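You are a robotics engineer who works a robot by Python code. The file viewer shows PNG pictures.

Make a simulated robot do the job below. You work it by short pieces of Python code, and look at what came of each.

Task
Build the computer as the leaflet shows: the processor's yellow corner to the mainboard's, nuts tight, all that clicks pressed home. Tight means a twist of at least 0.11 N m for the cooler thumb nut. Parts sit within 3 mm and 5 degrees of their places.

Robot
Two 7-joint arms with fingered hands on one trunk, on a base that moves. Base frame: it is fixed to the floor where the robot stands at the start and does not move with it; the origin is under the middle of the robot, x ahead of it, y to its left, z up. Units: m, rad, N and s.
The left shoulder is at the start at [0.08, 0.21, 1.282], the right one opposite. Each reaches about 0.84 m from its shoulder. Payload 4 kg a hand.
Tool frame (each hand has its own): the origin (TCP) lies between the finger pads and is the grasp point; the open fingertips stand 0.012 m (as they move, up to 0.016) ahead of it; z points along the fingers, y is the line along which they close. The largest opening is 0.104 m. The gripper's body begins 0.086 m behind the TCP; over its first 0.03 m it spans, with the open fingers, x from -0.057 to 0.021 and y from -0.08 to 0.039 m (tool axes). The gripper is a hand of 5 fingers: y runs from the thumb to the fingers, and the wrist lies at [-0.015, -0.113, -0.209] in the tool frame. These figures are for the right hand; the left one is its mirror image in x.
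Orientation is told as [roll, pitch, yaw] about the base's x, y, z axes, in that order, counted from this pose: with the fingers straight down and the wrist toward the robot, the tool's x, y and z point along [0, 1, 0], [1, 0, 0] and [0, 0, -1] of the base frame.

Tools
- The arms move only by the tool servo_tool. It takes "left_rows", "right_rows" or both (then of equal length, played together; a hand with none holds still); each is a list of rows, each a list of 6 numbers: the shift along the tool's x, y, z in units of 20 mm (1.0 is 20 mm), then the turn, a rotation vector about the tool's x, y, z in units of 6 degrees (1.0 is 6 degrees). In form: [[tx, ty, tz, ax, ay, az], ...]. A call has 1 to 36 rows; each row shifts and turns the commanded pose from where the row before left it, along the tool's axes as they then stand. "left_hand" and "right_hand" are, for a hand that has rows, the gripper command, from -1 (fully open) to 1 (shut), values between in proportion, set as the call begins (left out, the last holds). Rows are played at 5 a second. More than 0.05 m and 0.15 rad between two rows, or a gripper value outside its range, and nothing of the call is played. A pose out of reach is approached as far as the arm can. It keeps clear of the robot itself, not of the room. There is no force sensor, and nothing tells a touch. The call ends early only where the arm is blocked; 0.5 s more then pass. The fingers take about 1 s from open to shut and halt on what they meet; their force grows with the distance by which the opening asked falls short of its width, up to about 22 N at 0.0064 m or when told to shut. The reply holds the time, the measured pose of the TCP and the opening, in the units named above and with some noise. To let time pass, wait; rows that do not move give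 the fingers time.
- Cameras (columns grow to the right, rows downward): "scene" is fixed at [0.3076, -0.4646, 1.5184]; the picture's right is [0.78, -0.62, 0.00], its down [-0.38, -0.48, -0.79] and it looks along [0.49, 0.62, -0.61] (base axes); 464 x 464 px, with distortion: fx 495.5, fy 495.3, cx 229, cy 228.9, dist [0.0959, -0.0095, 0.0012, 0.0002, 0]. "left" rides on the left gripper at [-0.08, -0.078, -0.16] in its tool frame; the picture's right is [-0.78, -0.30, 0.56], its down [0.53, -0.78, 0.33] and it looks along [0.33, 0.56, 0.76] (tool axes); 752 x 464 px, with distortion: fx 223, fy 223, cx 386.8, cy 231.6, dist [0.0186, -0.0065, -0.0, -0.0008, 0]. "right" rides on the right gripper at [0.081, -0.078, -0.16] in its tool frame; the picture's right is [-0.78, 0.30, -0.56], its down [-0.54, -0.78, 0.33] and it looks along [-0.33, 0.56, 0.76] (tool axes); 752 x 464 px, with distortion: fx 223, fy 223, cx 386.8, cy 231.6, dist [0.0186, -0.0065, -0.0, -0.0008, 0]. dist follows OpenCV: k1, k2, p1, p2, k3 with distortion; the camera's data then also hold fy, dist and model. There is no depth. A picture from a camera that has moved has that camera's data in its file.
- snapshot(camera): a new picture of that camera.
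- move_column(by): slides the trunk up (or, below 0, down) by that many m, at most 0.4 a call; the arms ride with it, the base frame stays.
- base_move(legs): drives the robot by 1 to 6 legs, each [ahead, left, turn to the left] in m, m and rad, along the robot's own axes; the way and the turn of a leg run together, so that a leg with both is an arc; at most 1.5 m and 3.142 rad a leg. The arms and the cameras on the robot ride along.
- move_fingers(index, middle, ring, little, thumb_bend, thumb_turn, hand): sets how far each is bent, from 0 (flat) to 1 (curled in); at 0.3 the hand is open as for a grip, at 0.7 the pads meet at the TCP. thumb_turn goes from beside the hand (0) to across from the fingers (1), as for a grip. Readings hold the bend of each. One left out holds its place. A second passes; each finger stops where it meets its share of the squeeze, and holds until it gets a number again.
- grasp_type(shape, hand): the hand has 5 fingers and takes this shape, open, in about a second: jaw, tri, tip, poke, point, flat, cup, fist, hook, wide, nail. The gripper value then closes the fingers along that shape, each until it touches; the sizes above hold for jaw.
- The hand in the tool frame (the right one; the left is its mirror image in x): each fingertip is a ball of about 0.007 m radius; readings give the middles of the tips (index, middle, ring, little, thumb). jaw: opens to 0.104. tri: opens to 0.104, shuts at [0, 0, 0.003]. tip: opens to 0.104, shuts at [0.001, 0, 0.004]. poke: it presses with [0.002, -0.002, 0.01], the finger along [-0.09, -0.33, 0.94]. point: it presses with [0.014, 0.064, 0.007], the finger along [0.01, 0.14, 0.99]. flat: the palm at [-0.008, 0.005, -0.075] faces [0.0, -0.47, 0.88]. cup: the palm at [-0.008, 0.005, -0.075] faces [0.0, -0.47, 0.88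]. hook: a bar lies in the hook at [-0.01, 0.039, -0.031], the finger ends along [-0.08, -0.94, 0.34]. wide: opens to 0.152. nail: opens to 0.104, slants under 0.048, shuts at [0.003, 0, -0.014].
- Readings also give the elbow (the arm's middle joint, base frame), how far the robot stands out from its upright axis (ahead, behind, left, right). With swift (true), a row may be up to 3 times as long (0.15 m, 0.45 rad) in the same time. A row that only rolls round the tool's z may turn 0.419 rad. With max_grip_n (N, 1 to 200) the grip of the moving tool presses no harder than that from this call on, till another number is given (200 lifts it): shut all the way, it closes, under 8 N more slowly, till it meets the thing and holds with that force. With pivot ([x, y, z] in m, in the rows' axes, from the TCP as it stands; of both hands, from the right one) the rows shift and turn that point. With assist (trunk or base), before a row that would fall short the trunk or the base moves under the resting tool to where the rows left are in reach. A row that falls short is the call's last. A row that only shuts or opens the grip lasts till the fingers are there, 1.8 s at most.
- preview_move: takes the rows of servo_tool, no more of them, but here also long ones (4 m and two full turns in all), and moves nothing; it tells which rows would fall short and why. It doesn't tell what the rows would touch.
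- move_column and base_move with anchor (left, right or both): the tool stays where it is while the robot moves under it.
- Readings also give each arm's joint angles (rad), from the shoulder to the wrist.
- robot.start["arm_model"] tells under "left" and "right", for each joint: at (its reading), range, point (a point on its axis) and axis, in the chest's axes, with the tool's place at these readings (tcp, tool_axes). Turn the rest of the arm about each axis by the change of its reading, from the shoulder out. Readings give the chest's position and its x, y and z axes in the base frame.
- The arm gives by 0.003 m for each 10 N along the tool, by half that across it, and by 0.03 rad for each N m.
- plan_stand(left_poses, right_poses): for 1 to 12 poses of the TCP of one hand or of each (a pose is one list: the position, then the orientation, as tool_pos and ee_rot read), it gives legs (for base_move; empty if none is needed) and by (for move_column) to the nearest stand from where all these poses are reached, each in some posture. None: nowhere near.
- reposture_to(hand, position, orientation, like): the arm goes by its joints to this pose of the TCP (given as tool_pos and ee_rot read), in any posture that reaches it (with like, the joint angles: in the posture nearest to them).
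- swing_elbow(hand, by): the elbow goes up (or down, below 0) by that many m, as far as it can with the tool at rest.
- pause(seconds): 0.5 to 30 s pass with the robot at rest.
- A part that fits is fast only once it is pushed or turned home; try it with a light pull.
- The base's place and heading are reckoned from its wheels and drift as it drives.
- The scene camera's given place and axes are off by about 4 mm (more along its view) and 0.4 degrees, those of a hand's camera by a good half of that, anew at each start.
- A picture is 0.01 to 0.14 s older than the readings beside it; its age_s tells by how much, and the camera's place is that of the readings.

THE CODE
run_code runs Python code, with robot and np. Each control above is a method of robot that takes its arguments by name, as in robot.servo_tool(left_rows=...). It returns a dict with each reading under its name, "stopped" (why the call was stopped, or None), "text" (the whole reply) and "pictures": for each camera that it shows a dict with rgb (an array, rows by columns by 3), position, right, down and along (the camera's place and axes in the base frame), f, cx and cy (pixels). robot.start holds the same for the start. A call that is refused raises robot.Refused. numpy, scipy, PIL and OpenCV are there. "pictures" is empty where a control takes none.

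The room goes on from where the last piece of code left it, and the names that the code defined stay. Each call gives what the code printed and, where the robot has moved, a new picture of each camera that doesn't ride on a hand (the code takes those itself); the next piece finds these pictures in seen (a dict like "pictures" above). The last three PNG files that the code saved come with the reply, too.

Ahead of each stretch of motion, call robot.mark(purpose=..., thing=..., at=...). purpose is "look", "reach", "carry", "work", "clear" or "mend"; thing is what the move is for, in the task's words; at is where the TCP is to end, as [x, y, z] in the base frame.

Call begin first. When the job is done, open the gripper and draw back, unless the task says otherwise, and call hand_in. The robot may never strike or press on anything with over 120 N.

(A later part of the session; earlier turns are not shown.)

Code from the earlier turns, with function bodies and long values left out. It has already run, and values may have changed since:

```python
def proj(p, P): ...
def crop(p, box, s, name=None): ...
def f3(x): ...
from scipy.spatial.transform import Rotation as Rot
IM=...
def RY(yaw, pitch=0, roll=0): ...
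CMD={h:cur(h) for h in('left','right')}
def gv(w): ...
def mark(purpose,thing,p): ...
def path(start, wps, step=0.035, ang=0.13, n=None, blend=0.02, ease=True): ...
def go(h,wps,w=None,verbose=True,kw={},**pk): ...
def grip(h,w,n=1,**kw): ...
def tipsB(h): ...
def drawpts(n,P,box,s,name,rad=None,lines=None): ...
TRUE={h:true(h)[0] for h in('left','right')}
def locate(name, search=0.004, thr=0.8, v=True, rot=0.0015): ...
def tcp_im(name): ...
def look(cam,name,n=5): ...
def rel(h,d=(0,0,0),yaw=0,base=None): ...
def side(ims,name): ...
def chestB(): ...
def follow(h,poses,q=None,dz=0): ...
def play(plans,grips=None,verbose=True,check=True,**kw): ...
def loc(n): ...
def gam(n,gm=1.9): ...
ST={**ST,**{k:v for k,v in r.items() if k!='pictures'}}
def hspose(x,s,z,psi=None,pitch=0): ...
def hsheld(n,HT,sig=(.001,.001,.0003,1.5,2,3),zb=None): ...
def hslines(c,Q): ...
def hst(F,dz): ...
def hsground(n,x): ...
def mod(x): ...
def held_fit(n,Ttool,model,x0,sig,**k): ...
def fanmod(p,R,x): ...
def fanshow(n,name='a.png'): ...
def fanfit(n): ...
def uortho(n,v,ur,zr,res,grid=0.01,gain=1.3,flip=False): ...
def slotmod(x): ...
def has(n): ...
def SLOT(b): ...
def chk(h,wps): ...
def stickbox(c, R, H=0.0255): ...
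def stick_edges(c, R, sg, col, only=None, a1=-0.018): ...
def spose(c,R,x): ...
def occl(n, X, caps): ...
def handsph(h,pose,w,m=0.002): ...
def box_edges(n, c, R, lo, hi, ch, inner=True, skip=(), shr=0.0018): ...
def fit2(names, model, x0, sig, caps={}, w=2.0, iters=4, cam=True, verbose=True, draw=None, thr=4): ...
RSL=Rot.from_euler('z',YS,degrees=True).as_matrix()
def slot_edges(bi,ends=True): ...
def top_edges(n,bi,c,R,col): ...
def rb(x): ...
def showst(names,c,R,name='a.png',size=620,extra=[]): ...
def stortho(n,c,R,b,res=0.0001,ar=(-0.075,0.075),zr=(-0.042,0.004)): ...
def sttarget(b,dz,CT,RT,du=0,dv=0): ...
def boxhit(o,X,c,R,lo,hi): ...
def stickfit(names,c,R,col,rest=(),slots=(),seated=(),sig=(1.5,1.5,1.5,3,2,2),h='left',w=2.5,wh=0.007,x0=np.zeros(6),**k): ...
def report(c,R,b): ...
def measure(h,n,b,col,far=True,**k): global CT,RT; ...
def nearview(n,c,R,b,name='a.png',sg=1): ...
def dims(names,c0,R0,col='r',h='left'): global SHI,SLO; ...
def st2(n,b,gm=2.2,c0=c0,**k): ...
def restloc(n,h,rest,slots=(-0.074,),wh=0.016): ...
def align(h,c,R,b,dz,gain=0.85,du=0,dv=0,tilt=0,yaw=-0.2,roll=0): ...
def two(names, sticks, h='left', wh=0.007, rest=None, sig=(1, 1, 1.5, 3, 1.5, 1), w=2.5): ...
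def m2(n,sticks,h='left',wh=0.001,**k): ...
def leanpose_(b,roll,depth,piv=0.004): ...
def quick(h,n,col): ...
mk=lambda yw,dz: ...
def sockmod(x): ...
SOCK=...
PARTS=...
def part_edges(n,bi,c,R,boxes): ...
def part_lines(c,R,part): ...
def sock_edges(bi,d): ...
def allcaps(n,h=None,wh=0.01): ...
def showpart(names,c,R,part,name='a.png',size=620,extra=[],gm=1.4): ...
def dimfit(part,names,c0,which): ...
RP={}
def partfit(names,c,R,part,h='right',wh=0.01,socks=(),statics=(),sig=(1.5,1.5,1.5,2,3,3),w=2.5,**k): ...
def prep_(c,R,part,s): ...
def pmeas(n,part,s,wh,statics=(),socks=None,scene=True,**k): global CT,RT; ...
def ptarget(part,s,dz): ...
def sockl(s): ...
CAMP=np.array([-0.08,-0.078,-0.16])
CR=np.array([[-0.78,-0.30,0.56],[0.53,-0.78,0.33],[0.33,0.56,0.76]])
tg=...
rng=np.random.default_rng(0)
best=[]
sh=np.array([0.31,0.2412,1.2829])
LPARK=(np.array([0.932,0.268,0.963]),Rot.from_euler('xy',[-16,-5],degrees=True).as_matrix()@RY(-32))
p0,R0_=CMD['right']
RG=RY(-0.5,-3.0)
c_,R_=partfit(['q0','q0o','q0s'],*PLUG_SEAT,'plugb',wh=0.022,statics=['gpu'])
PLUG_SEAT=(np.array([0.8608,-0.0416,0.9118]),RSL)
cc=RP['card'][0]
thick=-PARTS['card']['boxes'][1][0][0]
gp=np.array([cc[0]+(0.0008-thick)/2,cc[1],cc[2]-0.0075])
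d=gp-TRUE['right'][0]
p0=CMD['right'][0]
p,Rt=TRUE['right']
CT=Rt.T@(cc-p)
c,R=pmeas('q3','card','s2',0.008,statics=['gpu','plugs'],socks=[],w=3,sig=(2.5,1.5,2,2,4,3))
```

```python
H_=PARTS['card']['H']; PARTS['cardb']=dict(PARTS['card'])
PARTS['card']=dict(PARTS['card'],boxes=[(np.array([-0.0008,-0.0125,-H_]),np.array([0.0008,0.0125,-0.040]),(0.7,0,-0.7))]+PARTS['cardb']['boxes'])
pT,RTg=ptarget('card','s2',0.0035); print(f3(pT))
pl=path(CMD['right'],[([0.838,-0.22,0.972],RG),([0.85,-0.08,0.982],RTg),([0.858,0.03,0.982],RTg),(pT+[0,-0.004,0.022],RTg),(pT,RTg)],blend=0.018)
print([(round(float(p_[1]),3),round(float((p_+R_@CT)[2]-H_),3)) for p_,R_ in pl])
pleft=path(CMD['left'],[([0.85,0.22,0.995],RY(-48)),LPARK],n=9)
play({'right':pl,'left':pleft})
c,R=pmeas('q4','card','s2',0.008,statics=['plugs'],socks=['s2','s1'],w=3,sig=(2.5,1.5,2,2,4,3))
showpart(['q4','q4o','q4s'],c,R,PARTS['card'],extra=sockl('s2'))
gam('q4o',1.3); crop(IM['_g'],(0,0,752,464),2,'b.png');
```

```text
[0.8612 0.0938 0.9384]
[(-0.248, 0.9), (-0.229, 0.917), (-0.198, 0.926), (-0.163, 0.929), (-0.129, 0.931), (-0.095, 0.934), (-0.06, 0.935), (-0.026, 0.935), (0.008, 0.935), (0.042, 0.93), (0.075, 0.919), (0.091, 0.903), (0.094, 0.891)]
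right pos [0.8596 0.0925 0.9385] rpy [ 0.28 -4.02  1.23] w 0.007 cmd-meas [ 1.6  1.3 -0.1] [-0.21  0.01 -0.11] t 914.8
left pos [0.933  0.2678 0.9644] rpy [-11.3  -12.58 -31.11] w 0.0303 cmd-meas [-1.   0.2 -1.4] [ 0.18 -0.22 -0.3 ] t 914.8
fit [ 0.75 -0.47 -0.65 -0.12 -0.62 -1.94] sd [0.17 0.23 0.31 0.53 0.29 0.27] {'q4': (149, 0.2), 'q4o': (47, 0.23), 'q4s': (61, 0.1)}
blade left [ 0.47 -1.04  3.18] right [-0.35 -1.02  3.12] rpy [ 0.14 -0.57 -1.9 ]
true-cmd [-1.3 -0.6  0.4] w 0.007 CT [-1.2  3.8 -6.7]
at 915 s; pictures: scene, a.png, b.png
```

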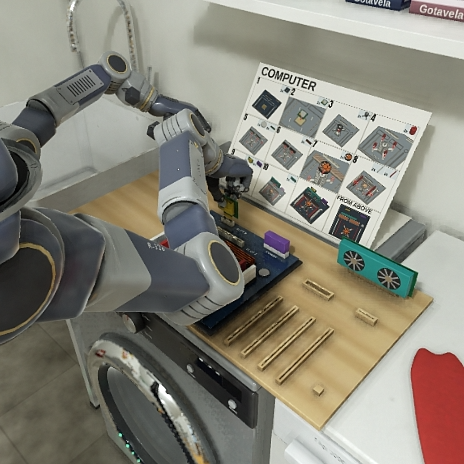

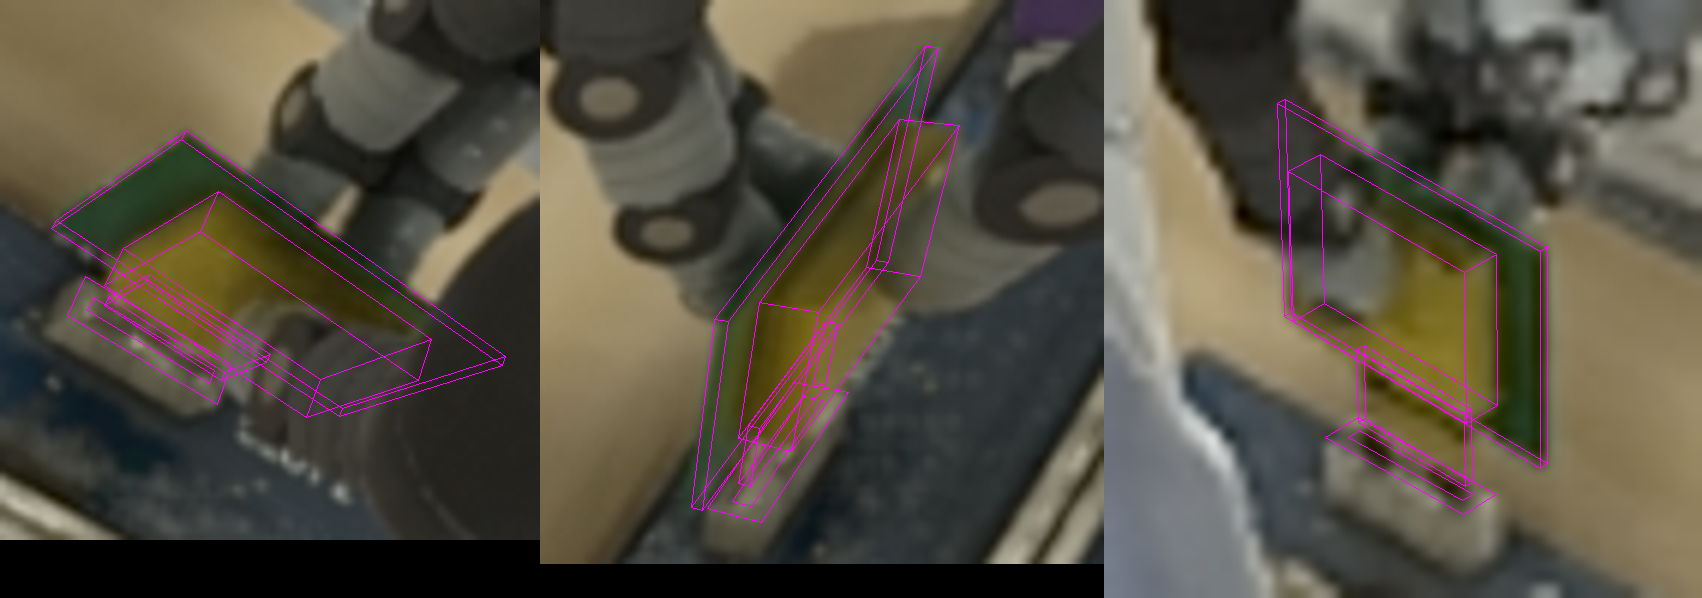

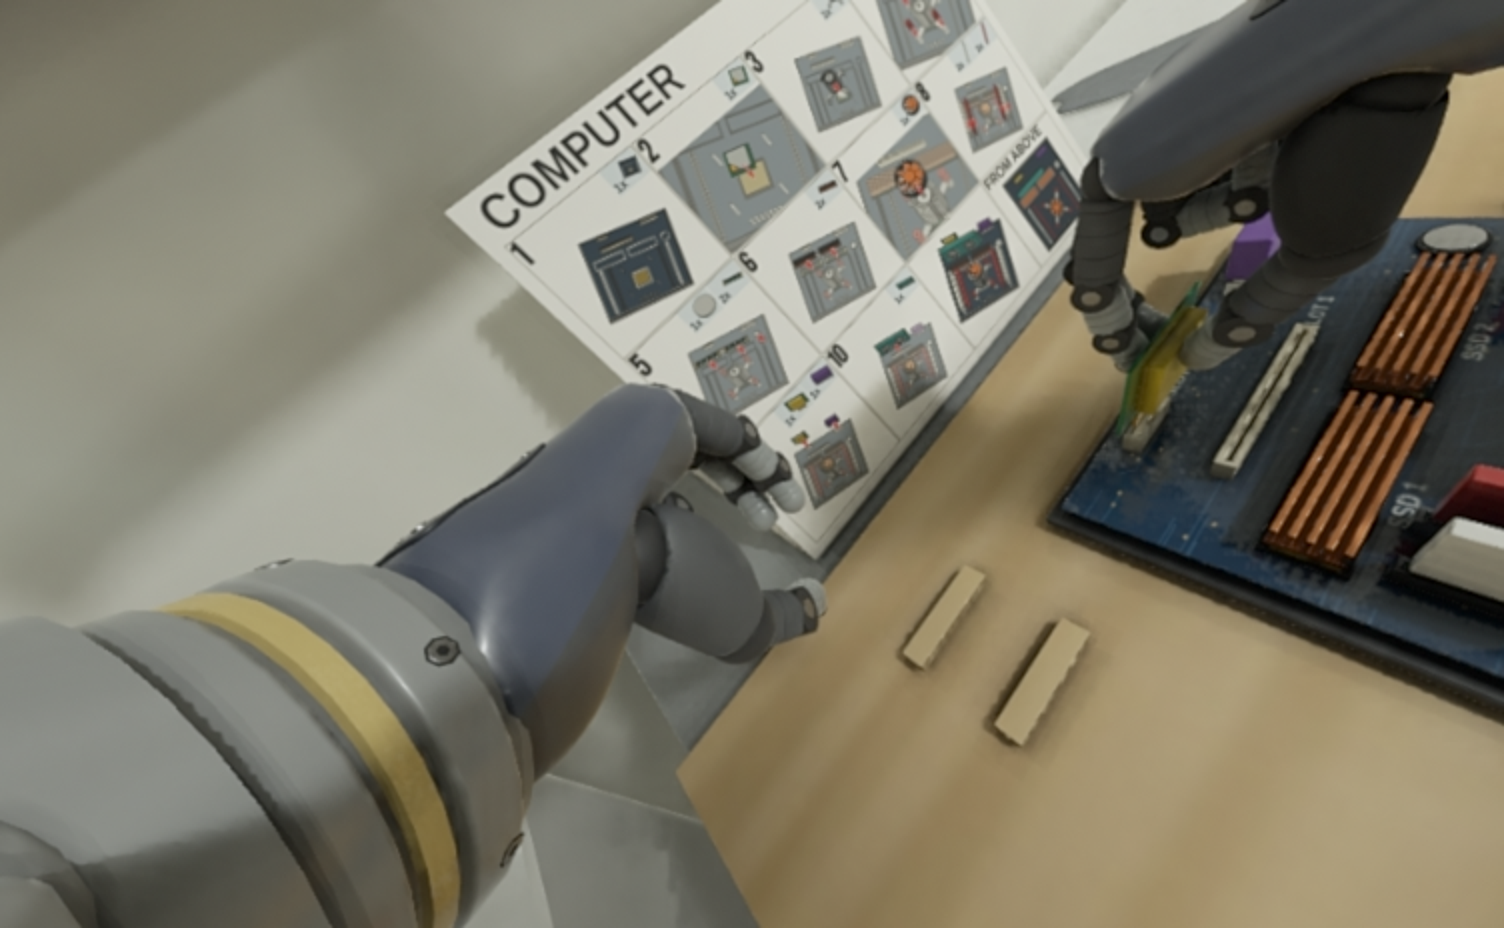

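```python
def palign(c,R,part,s,dz,gain=0.85,du=0,dv=0,rg=0.9):
    rv=Rot.from_matrix(RSL@R.T).as_rotvec()*rg; Q=Rot.from_rotvec(rv).as_matrix()
    tb=c+R@[0,0,-PARTS[part]['H']]; d=SOCK[s][0]+[du,dv,dz]-tb; d[:2]*=gain
    p,Rc_=CMD['right']; return (tb+Q@(p-tb)+d,Q@Rc_)
go('right',[palign(c,R,'card','s2',0.0013,gain=0.8)],n=3)
c,R=pmeas('q5','card','s2',0.008,statics=['plugs'],socks=['s2','s1'],w=2.5,sig=(2.5,1.5,2,2,4,3))
def rawcrop(n,P,hw,s,gm=1.7,lines=None):
    w=proj(IM[n],P)[0].astype(int); gam(n,gm); return drawpts('_g',None,(w[0]-hw,w[1]-hw,w[0]+hw,w[1]+hw),s,None,lines=lines)
side([rawcrop(n,SOCK['s2'][0]+[0,0,0.006],hw,s) for n,hw,s in(('q5',24,13),('q5o',24,13),('q5s',16,19))],'a.png')
showpart(['q5','q5o','q5s'],c,R,PARTS['card'],'b.png',extra=sockl('s2'))
```

```text
right pos [0.8592 0.0931 0.9377] rpy [ 0.18 -3.71  2.9 ] w 0.007 cmd-meas [ 2.3  1.5 -1.2] [-0.23  0.21 -0.06] t 915.7
fit [ 0.01 -0.07 -0.16  0.08 -0.12 -0.06] sd [0.17 0.23 0.31 0.54 0.28 0.26] {'q5': (151, 0.19), 'q5o': (45, 0.19), 'q5s': (61, 0.12)}
blade left [ 0.88 -0.18  1.93] right [ 0.81 -0.18  1.91] rpy [ 0.04 -0.46 -0.15]
true-cmd [-0.8 -0.5  1.2] w 0.007 CT [-1.4  3.9 -6.6]
at 916 s; pictures: scene, a.png, b.png
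```

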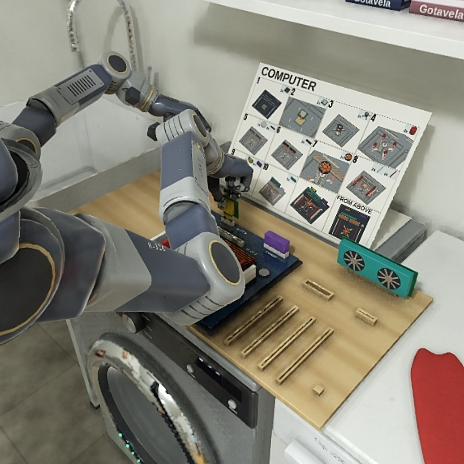

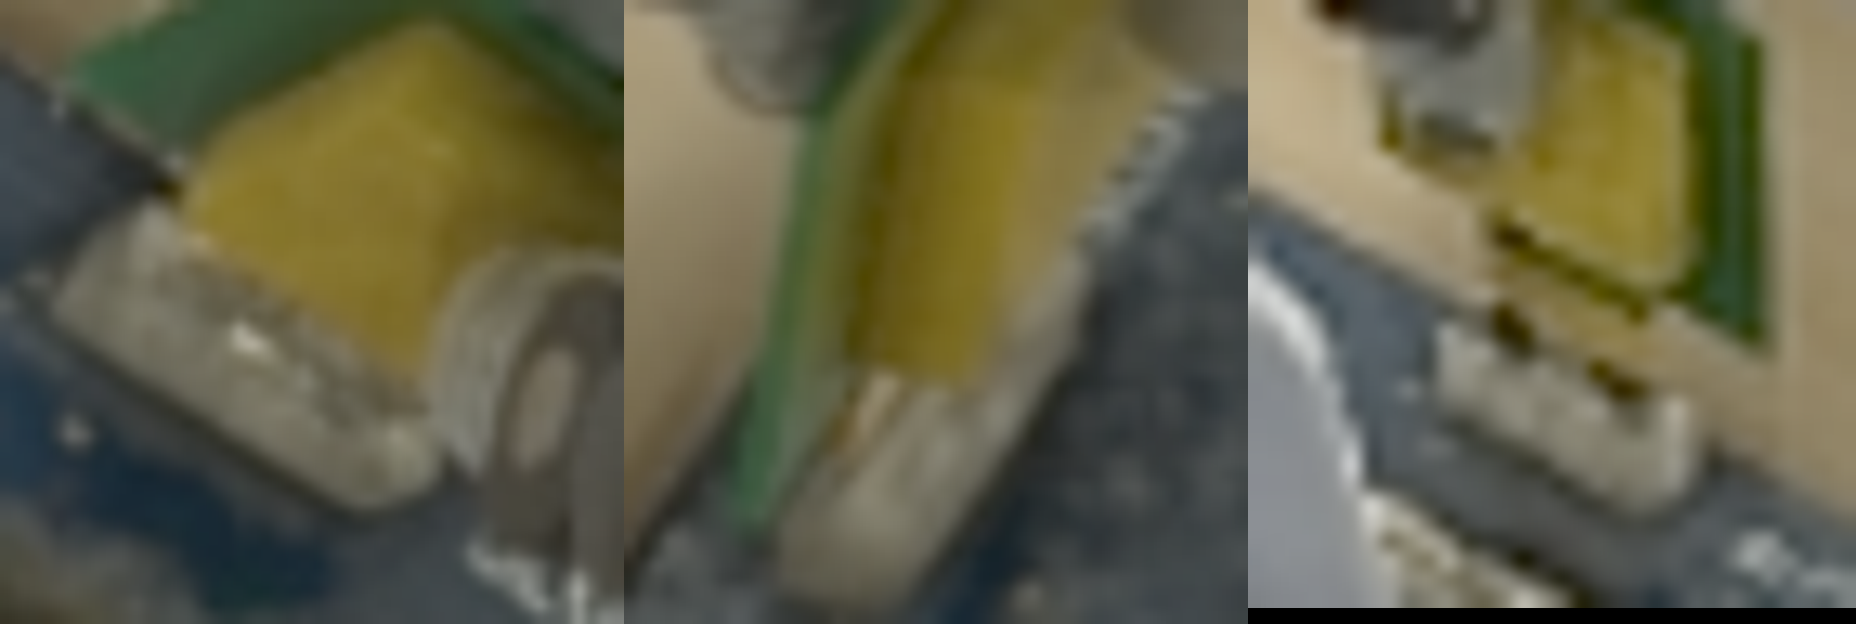

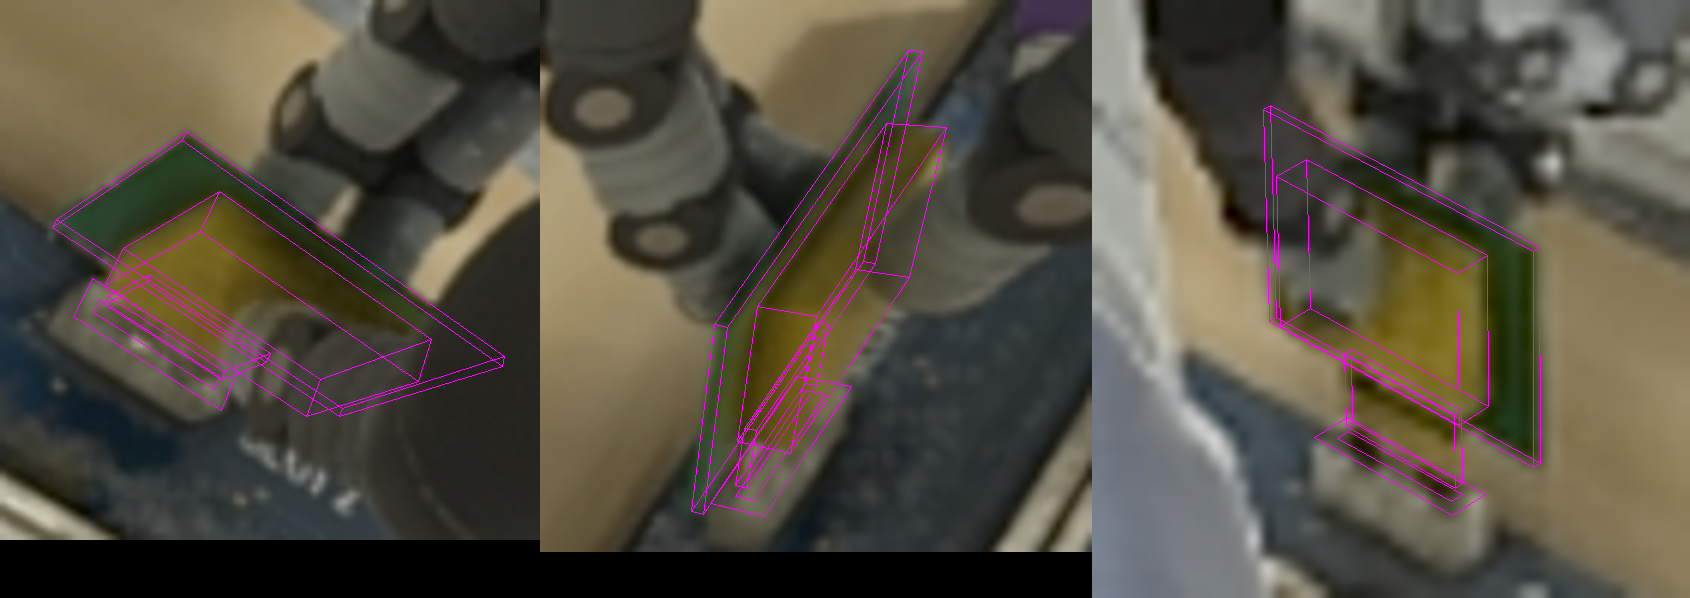

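```python
play({'right':[rel('right',(-0.0008,0.0001,-d)) for d in(0.0005,0.002,0.0035,0.005)]})
c,R=pmeas('q6','card','s2',0.008,statics=['plugs'],socks=['s2','s1'],w=2.5,sig=(2.5,1.5,2,2,4,3))
side([rawcrop(n,SOCK['s2'][0]+[0,0,0.006],hw,s) for n,hw,s in(('q6',24,13),('q6o',24,13),('q6s',16,19))],'a.png')
```

```text
right pos [0.8599 0.0927 0.9315] rpy [ 0.18 -3.66  2.89] w 0.0069 cmd-meas [0.9 2.  0. ] [-0.22  0.15 -0.05] t 916.9
fit [ 0.16  0.24  0.12  0.04  1.4  -0.25] sd [0.17 0.24 0.32 0.53 0.33 0.27] {'q6': (126, 0.2), 'q6o': (52, 0.34), 'q6s': (60, 0.11)}
blade left [-0.93 -0.65 -3.69] right [-1.12 -0.65 -3.71] rpy [ 0.05  1.01 -0.44]
true-cmd [-0.7 -1.3  0.4] w 0.0069 CT [-1.2  4.1 -6.6]
at 917 s; pictures: scene, a.png
```

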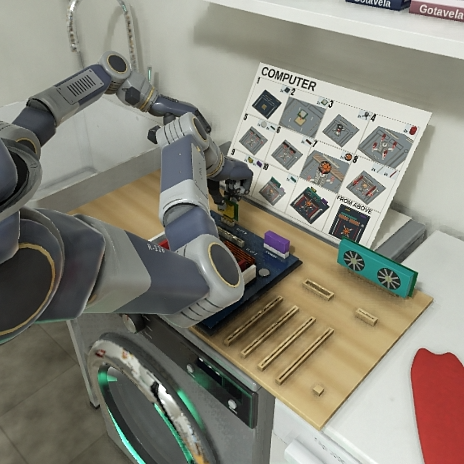

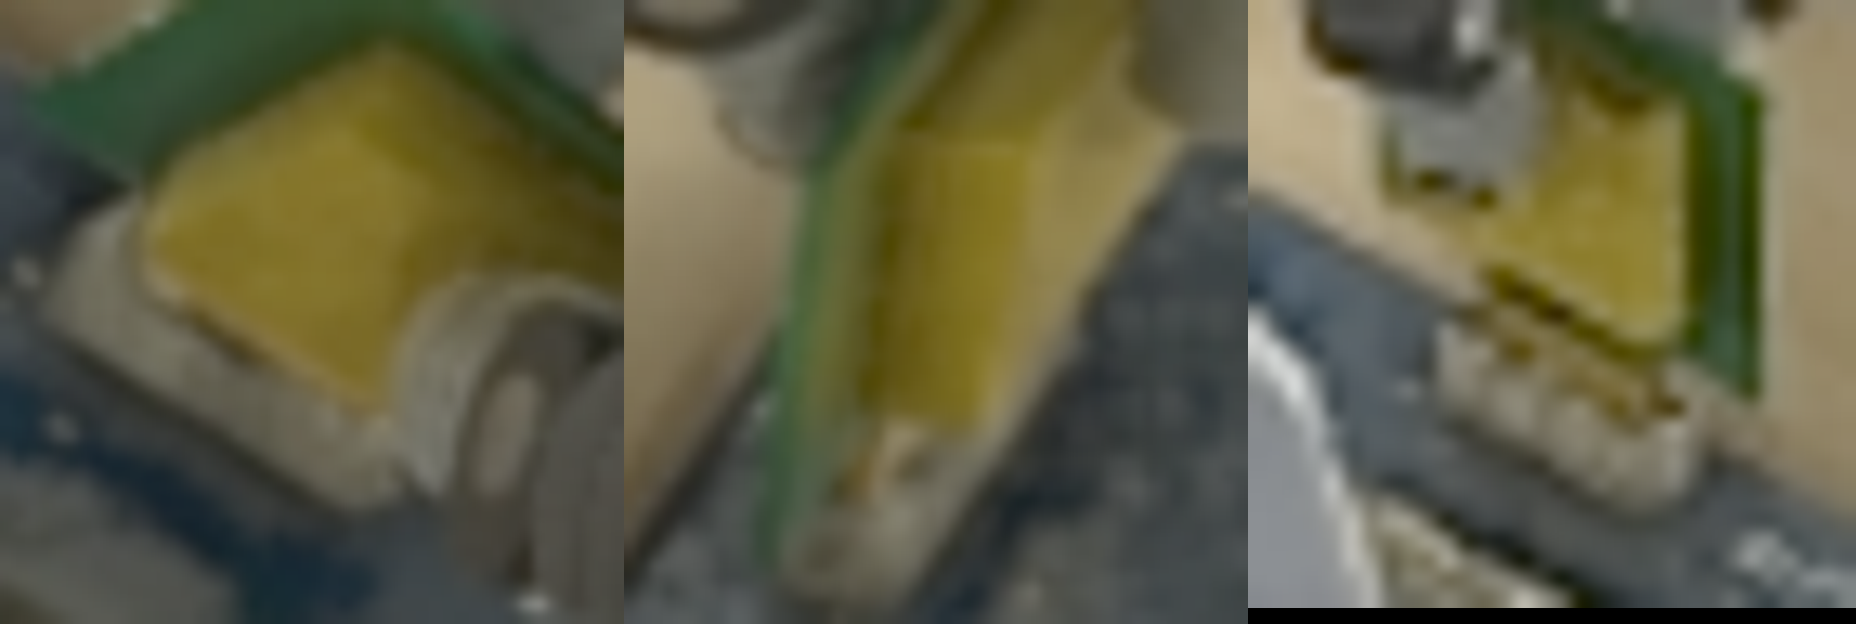

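```python
mark('work','yellow card',SOCK['s2'][0]+[-0.003,0,0.035])
play({'right':[rel('right',(0.0002*f,0.0004*min(1,2*f),-0.013*f)) for f in(0.08,0.28,0.55,0.82,1.0)]},{'right':1.0},max_grip_n=200)
c,R=pmeas('q7','cardb','s2',0.008,statics=['plugs'],socks=['s2','s1'],w=3,sig=(2.5,1.5,2,2,4,3)); print(f3(c))
showpart(['q7','q7o','q7s'],c,R,PARTS['cardb'],'b.png',extra=sockl('s2'))
```

```text
right pos [0.8593 0.0947 0.9231] rpy [ 0.18 -3.87  3.02] w 0.0065 cmd-meas [ 1.7  0.4 -4.6] [-0.23  0.37 -0.19] t 918.3
fit [ 0.55 -1.17  0.79 -0.38  1.57 -1.12] sd [0.2  0.29 0.33 0.68 0.44 0.32] {'q7': (112, 0.2), 'q7o': (39, 0.19), 'q7s': (60, 0.15)}
blade left [ -1.36  -0.59 -11.31] right [ -1.99  -0.58 -11.19] rpy [-0.27  2.26 -1.47]
true-cmd [-0.9 -0.1  5.1] w 0.0065 CT [-2.5  4.7 -7.4]
[0.8643 0.0927 0.9313]
at 918 s; pictures: scene, b.png
```

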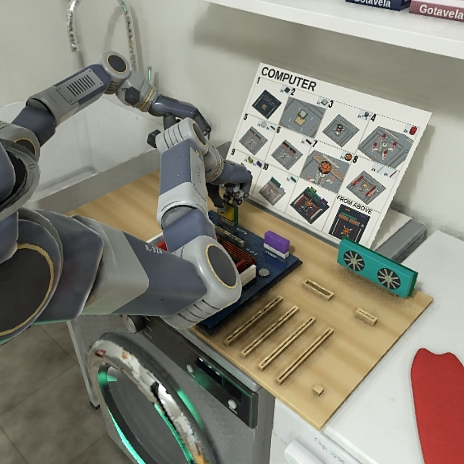

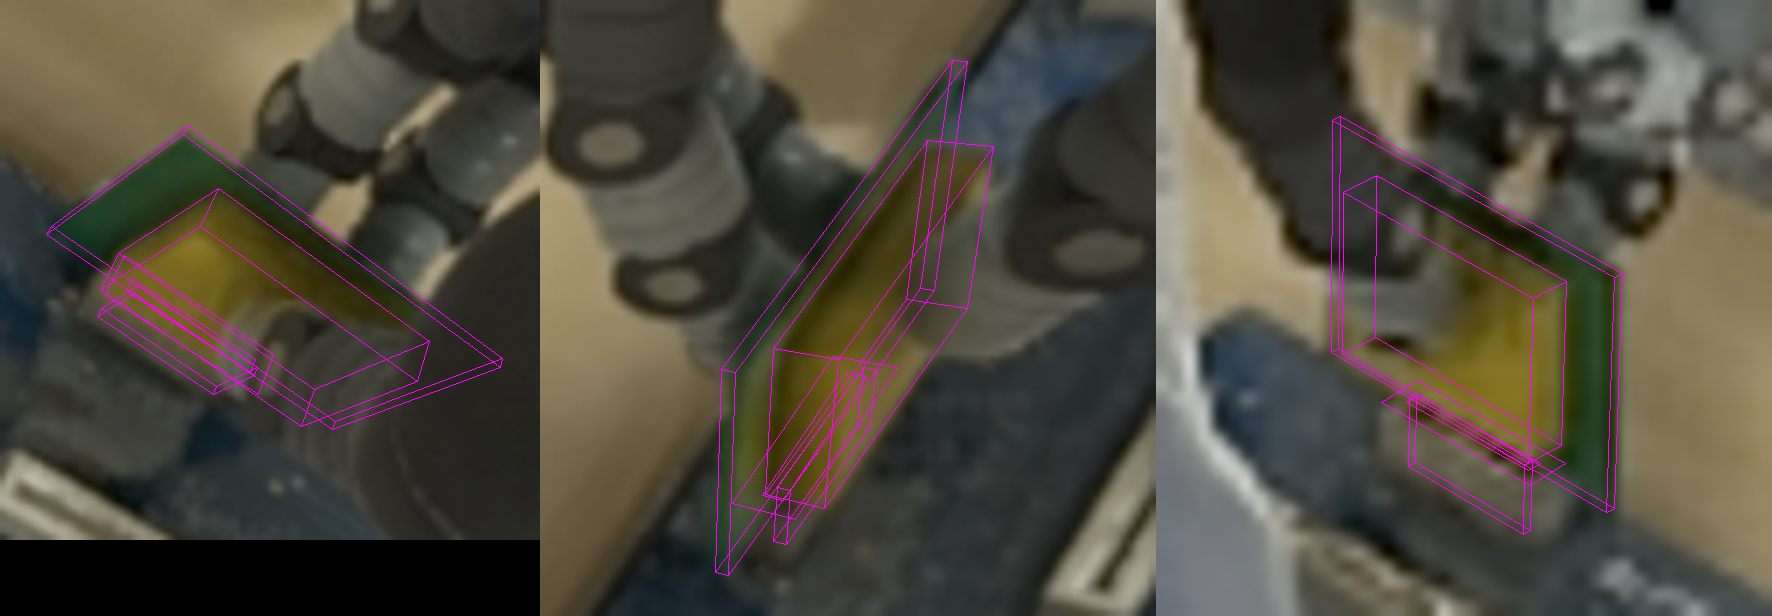

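```python
play({'right':[rel('right',(0,0,-d)) for d in(0.002,0.0045)]})
c,R=pmeas('q8','cardb','s2',0.008,statics=['plugs'],socks=['s2','s1'],w=2,sig=(2.5,1.5,2,2,4,3)); print(f3(c))
p0,R0_=CMD['right']; lag=TRUE['right'][0][2]-p0[2]
play({'right':[(p0+[0,0,d],R0_) for d in(lag*0.5,lag)]},verbose=False)
play({'right':[rel('right',(0,0,d)) for d in(0.001,0.0025,0.004)]},{'right':1.0},max_grip_n=3)
look('right','q9'); p,Rt=loc('q9'); CT=Rt.T@(c-p); RT=Rt.T@R
c,R=pmeas('q9','cardb','s2',0.008,statics=['plugs'],socks=['s2','s1'],w=3,sig=(2.5,1.5,2,2,4,3)); print(f3(c))
showpart(['q9','q9o','q9s'],c,R,PARTS['cardb'],'b.png',extra=sockl('s2'))
```

```text
right pos [0.8607 0.0946 0.9235] rpy [ 0.02 -4.02  3.02] w 0.0059 cmd-meas [ 0.2  0.5 -9.5] [-0.09  0.52 -0.17] t 918.9
fit [-0.6   0.31  0.51  0.29 -0.43  0.92] sd [0.21 0.27 0.34 0.62 0.37 0.35] {'q8': (122, 0.2), 'q8o': (37, 0.25), 'q8s': (60, 0.11)}
blade left [ -1.33  -0.26 -11.14] right [ -1.57  -0.25 -11.11] rpy [-0.06  1.76 -0.55]
true-cmd [-0.7 -0.3  9.2] w 0.0059 CT [-2.2  4.2 -7.9]
[0.864  0.0929 0.9314]
right pos [0.8605 0.0948 0.9264] rpy [-0.06 -3.51  2.98] w 0.0069 cmd-meas [0.4 0.3 0.8] [ 0.02  0.02 -0.13] t 920.9
fit [ 0.04  0.05  0.15 -0.47  0.08  0.14] sd [0.2  0.26 0.35 0.61 0.34 0.35] {'q9': (125, 0.21), 'q9o': (38, 0.2), 'q9s': (60, 0.11)}
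blade left [ -1.39  -0.65 -11.09] right [ -1.57  -0.65 -10.87] rpy [-0.53  1.85 -0.41]
true-cmd [-0.4 -0.1 -1.2] w 0.0069 CT [-2.3  3.8 -5.3]
[0.8641 0.0929 0.9316]
at 921 s; pictures: scene, b.png
```

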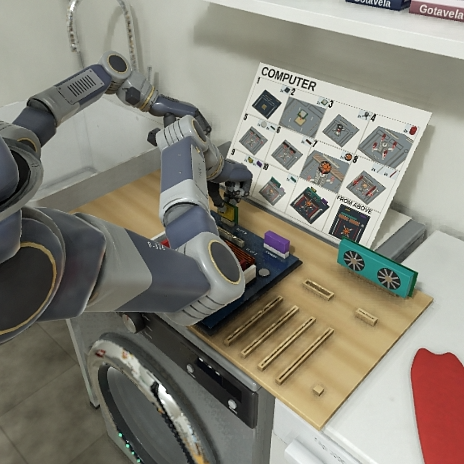

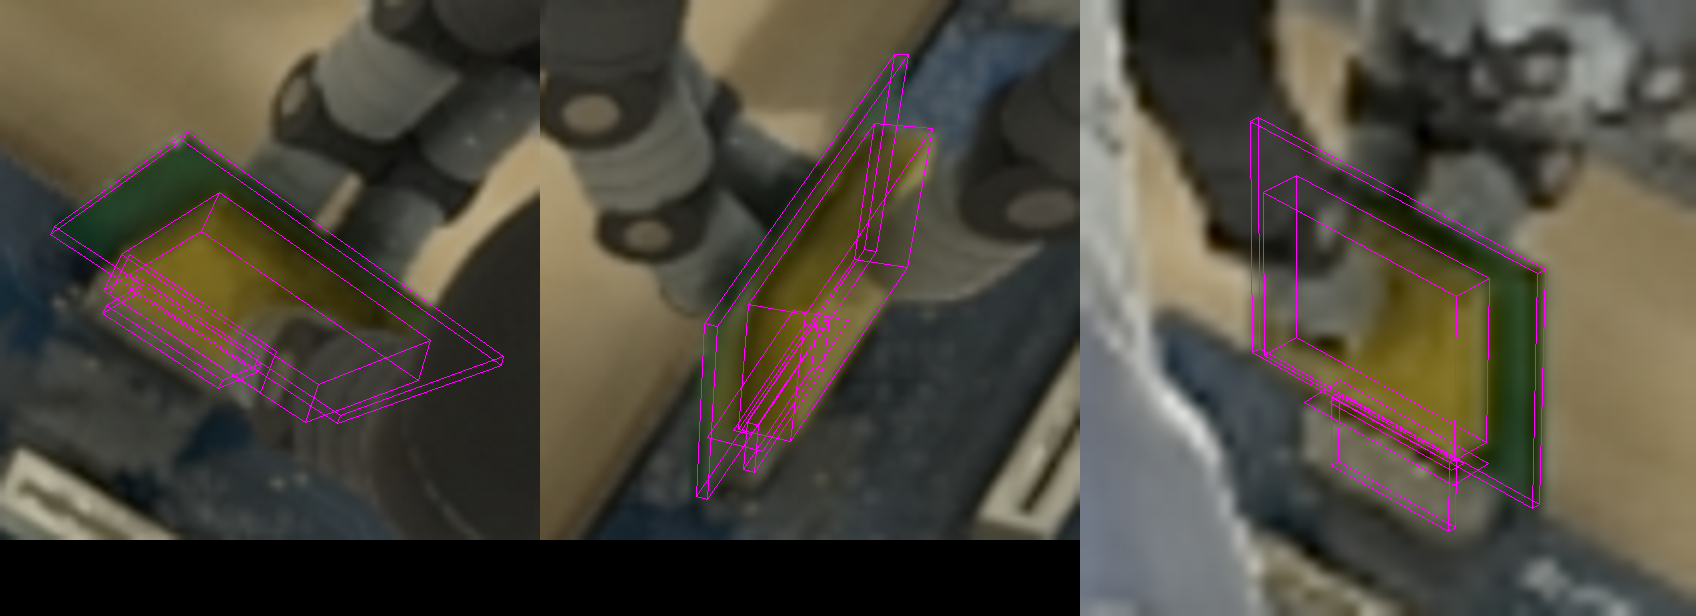

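```python
import inspect
look('scene','g0s'); look('right','g0r'); look('left','g0l')
from PIL import Image
Image.fromarray(IM['g0s']['rgb'].astype(np.uint8)).resize((1392,1392),Image.BICUBIC).save('a.png')
Image.fromarray(IM['g0r']['rgb'].astype(np.uint8)).resize((1504,928),Image.BICUBIC).save('b.png')
Image.fromarray(IM['g0l']['rgb'].astype(np.uint8)).resize((1504,928),Image.BICUBIC).save('c.png')
```

```text
at 921 s; pictures: a.png, b.png, c.png
```

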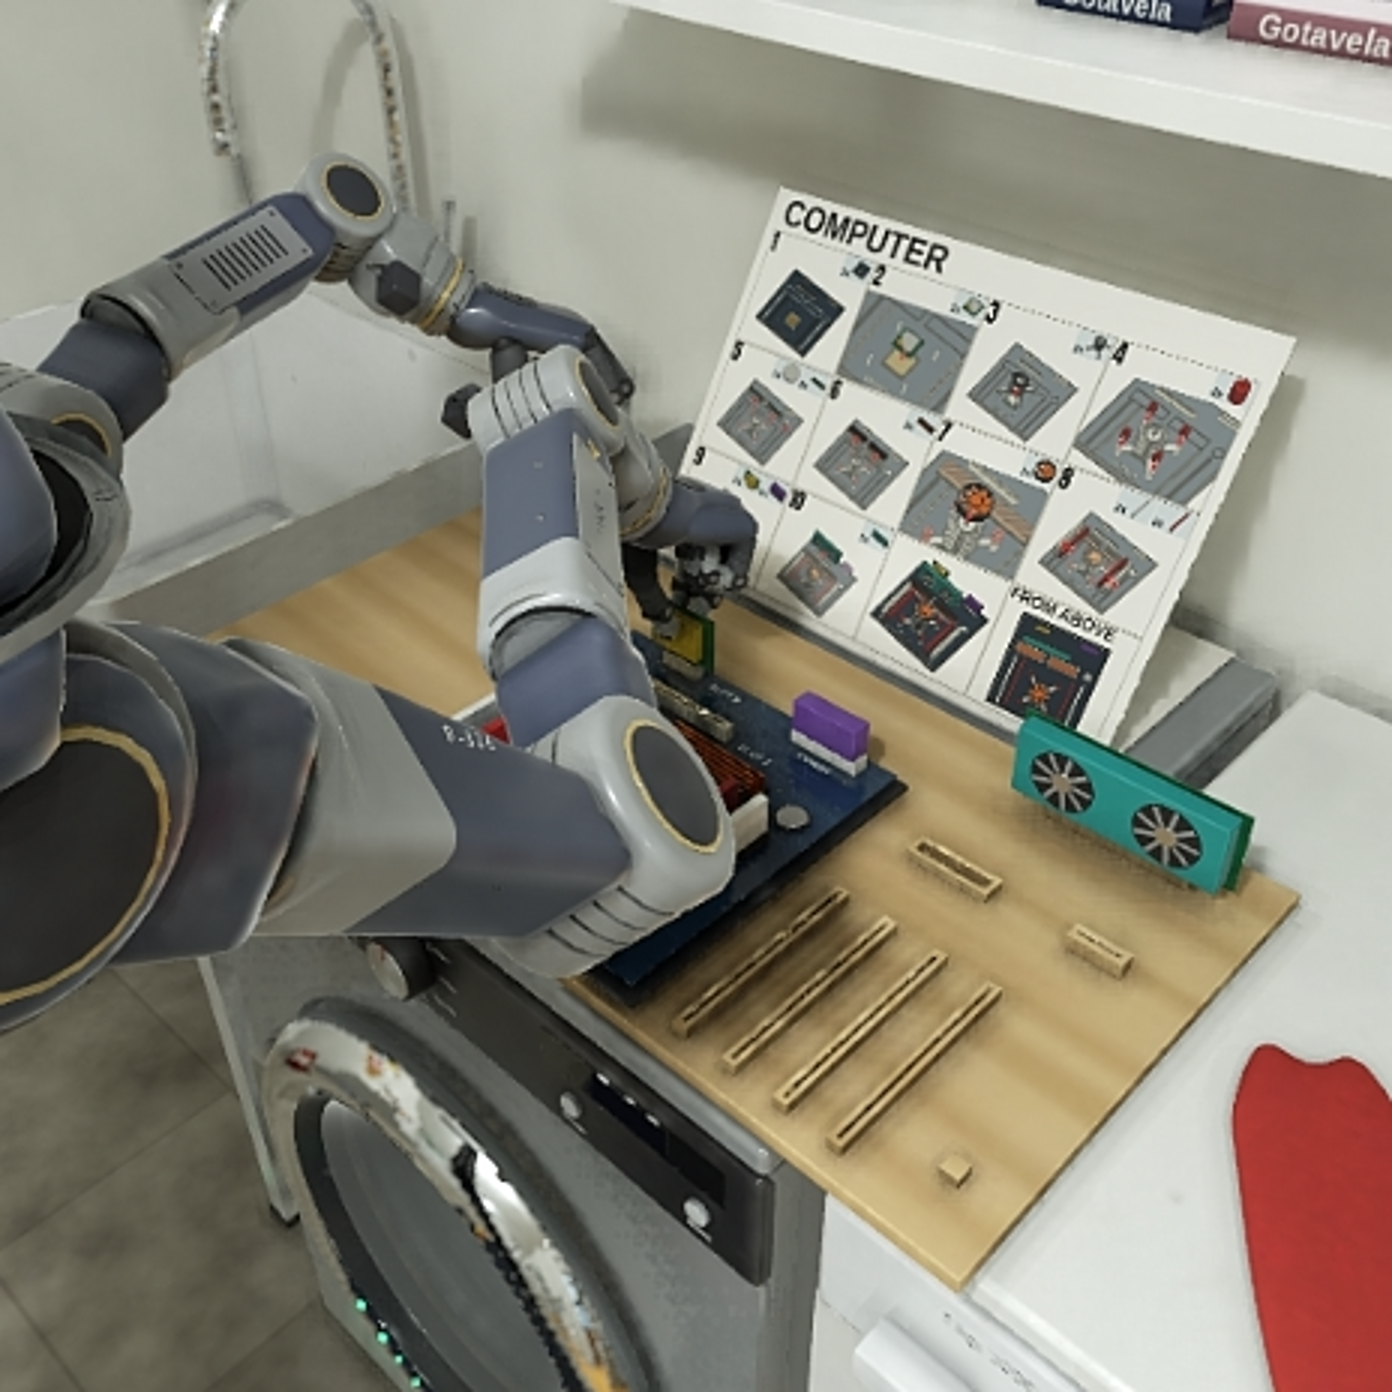

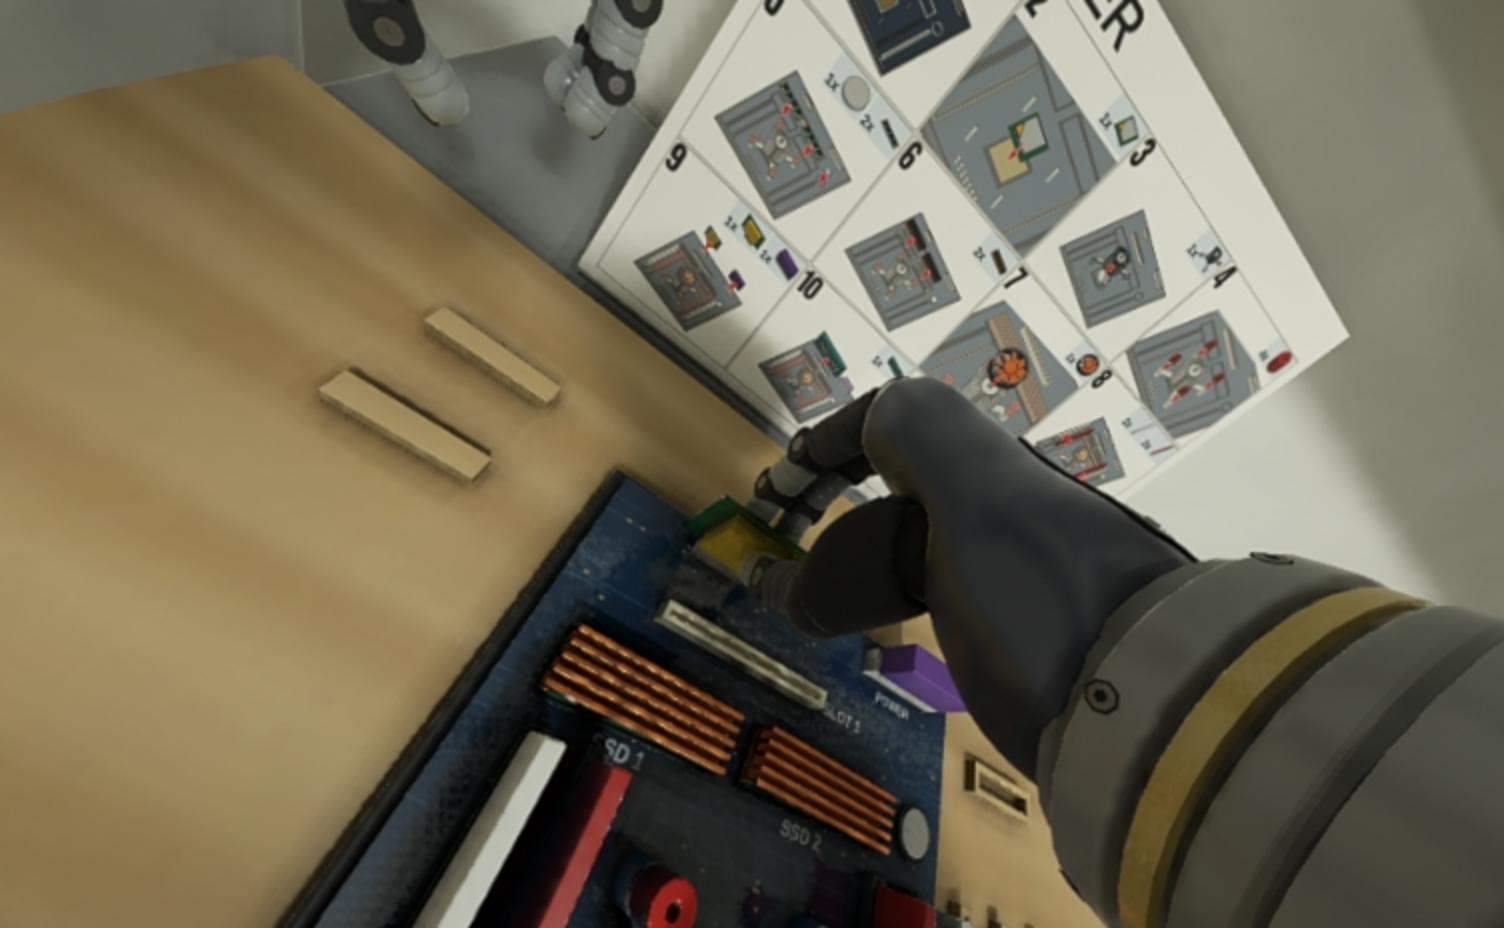

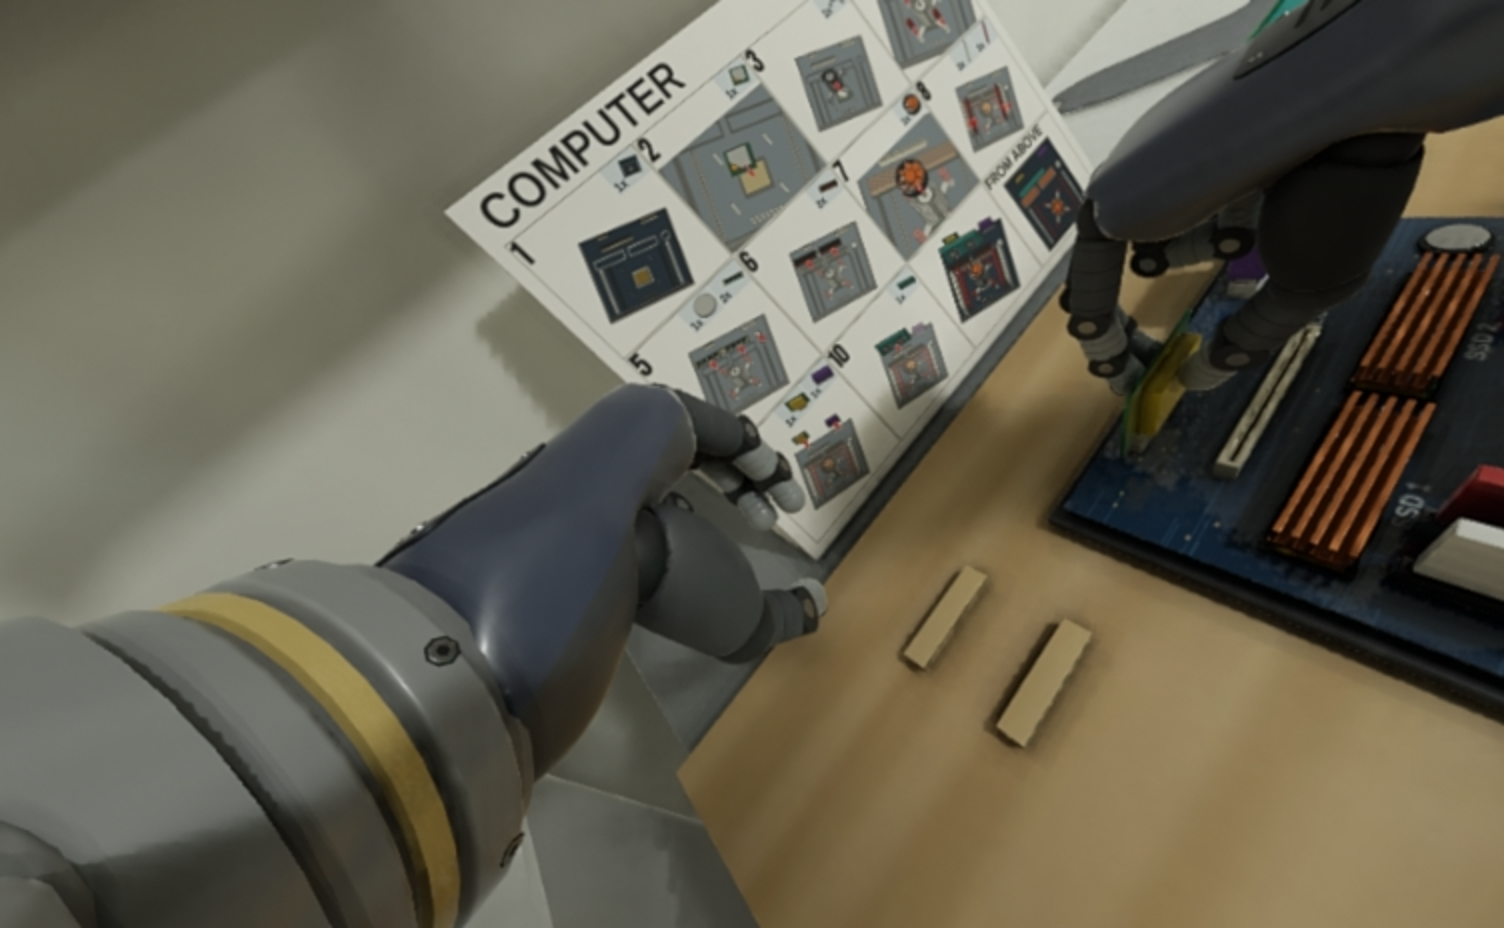

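```python
print(np.round(np.array(ST['right_fingertips']),4))
cG,RG=RP['gpu']
pG=cG+RG@np.array([-0.0074,0,0]); print(pG)
RGg=RY(0.8,-3)
hov=np.array([pG[0]-0.001,pG[1],0.9326+0.026])
p0,R0_=CMD['right']
mark('clear','yellow card',p0+[0,0,0.035])
grip('right',0.024,n=2,max_grip_n=200)
mark('reach','graphics card',[pG[0],pG[1],0.9246])
go('right',[(p0+[0,0,0.042],R0_),(np.array([0.905,-0.12,0.972]),RGg),(hov,RGg)],w=0.036,blend=0.015)
look('right','g1'); TRUE['right']=loc('g1'); look('scene','g1s'); look('left','g1o'); locate('g1o',v=False)
print('true-cmd',np.round((TRUE['right'][0]-CMD['right'][0])*1e3,1))
c,R=partfit(['g1','g1s'],cG,RG,'gpu',wh=0.036,sig=(1.5,1.5,1.5,0.7,1.5,1))
print(c,Rot.from_matrix(R).as_euler('xyz',degrees=True))
showpart(['g1','g1s'],c,R,PARTS['gpu'],size=900)
Image.fromarray(IM['g1']['rgb'].astype(np.uint8)).resize((1504,928),Image.BICUBIC).save('b.png')
```

```text
[[ 0.0081  0.0101  0.0041]
 [-0.0092  0.0087  0.0038]
 [-0.0257 -0.0054 -0.0646]
 [-0.0368 -0.0064 -0.0703]
 [-0.0008 -0.0119  0.0027]]
[ 0.91853289 -0.21951358  0.93252419]
right pos [0.86   0.0951 0.928 ] rpy [-0.04 -3.56  3.06] w 0.024 cmd-meas [ 0.9  0.  -0.7] [ 0.01  0.07 -0.21] t 922.6
right pos [ 0.9177 -0.2193  0.9583] rpy [ 0.26 -3.28  0.99] w 0.0352 cmd-meas [-0.2 -0.3  0.3] [-0.26  0.27 -0.2 ] t 926.2
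true-cmd [-0.1 -0.  -0.2]
fit [-0.3   0.15  0.06 -0.15  0.21 -0.15] sd [0.6  0.2  1.07 0.29 0.29 0.19] {'g1': (101, 0.16), 'g1s': (62, 0.12)}
[ 0.92563569 -0.21942682  0.93267501] [-0.06276019 -0.51374978 -0.68557916]
at 926 s; pictures: scene, a.png, b.png
```

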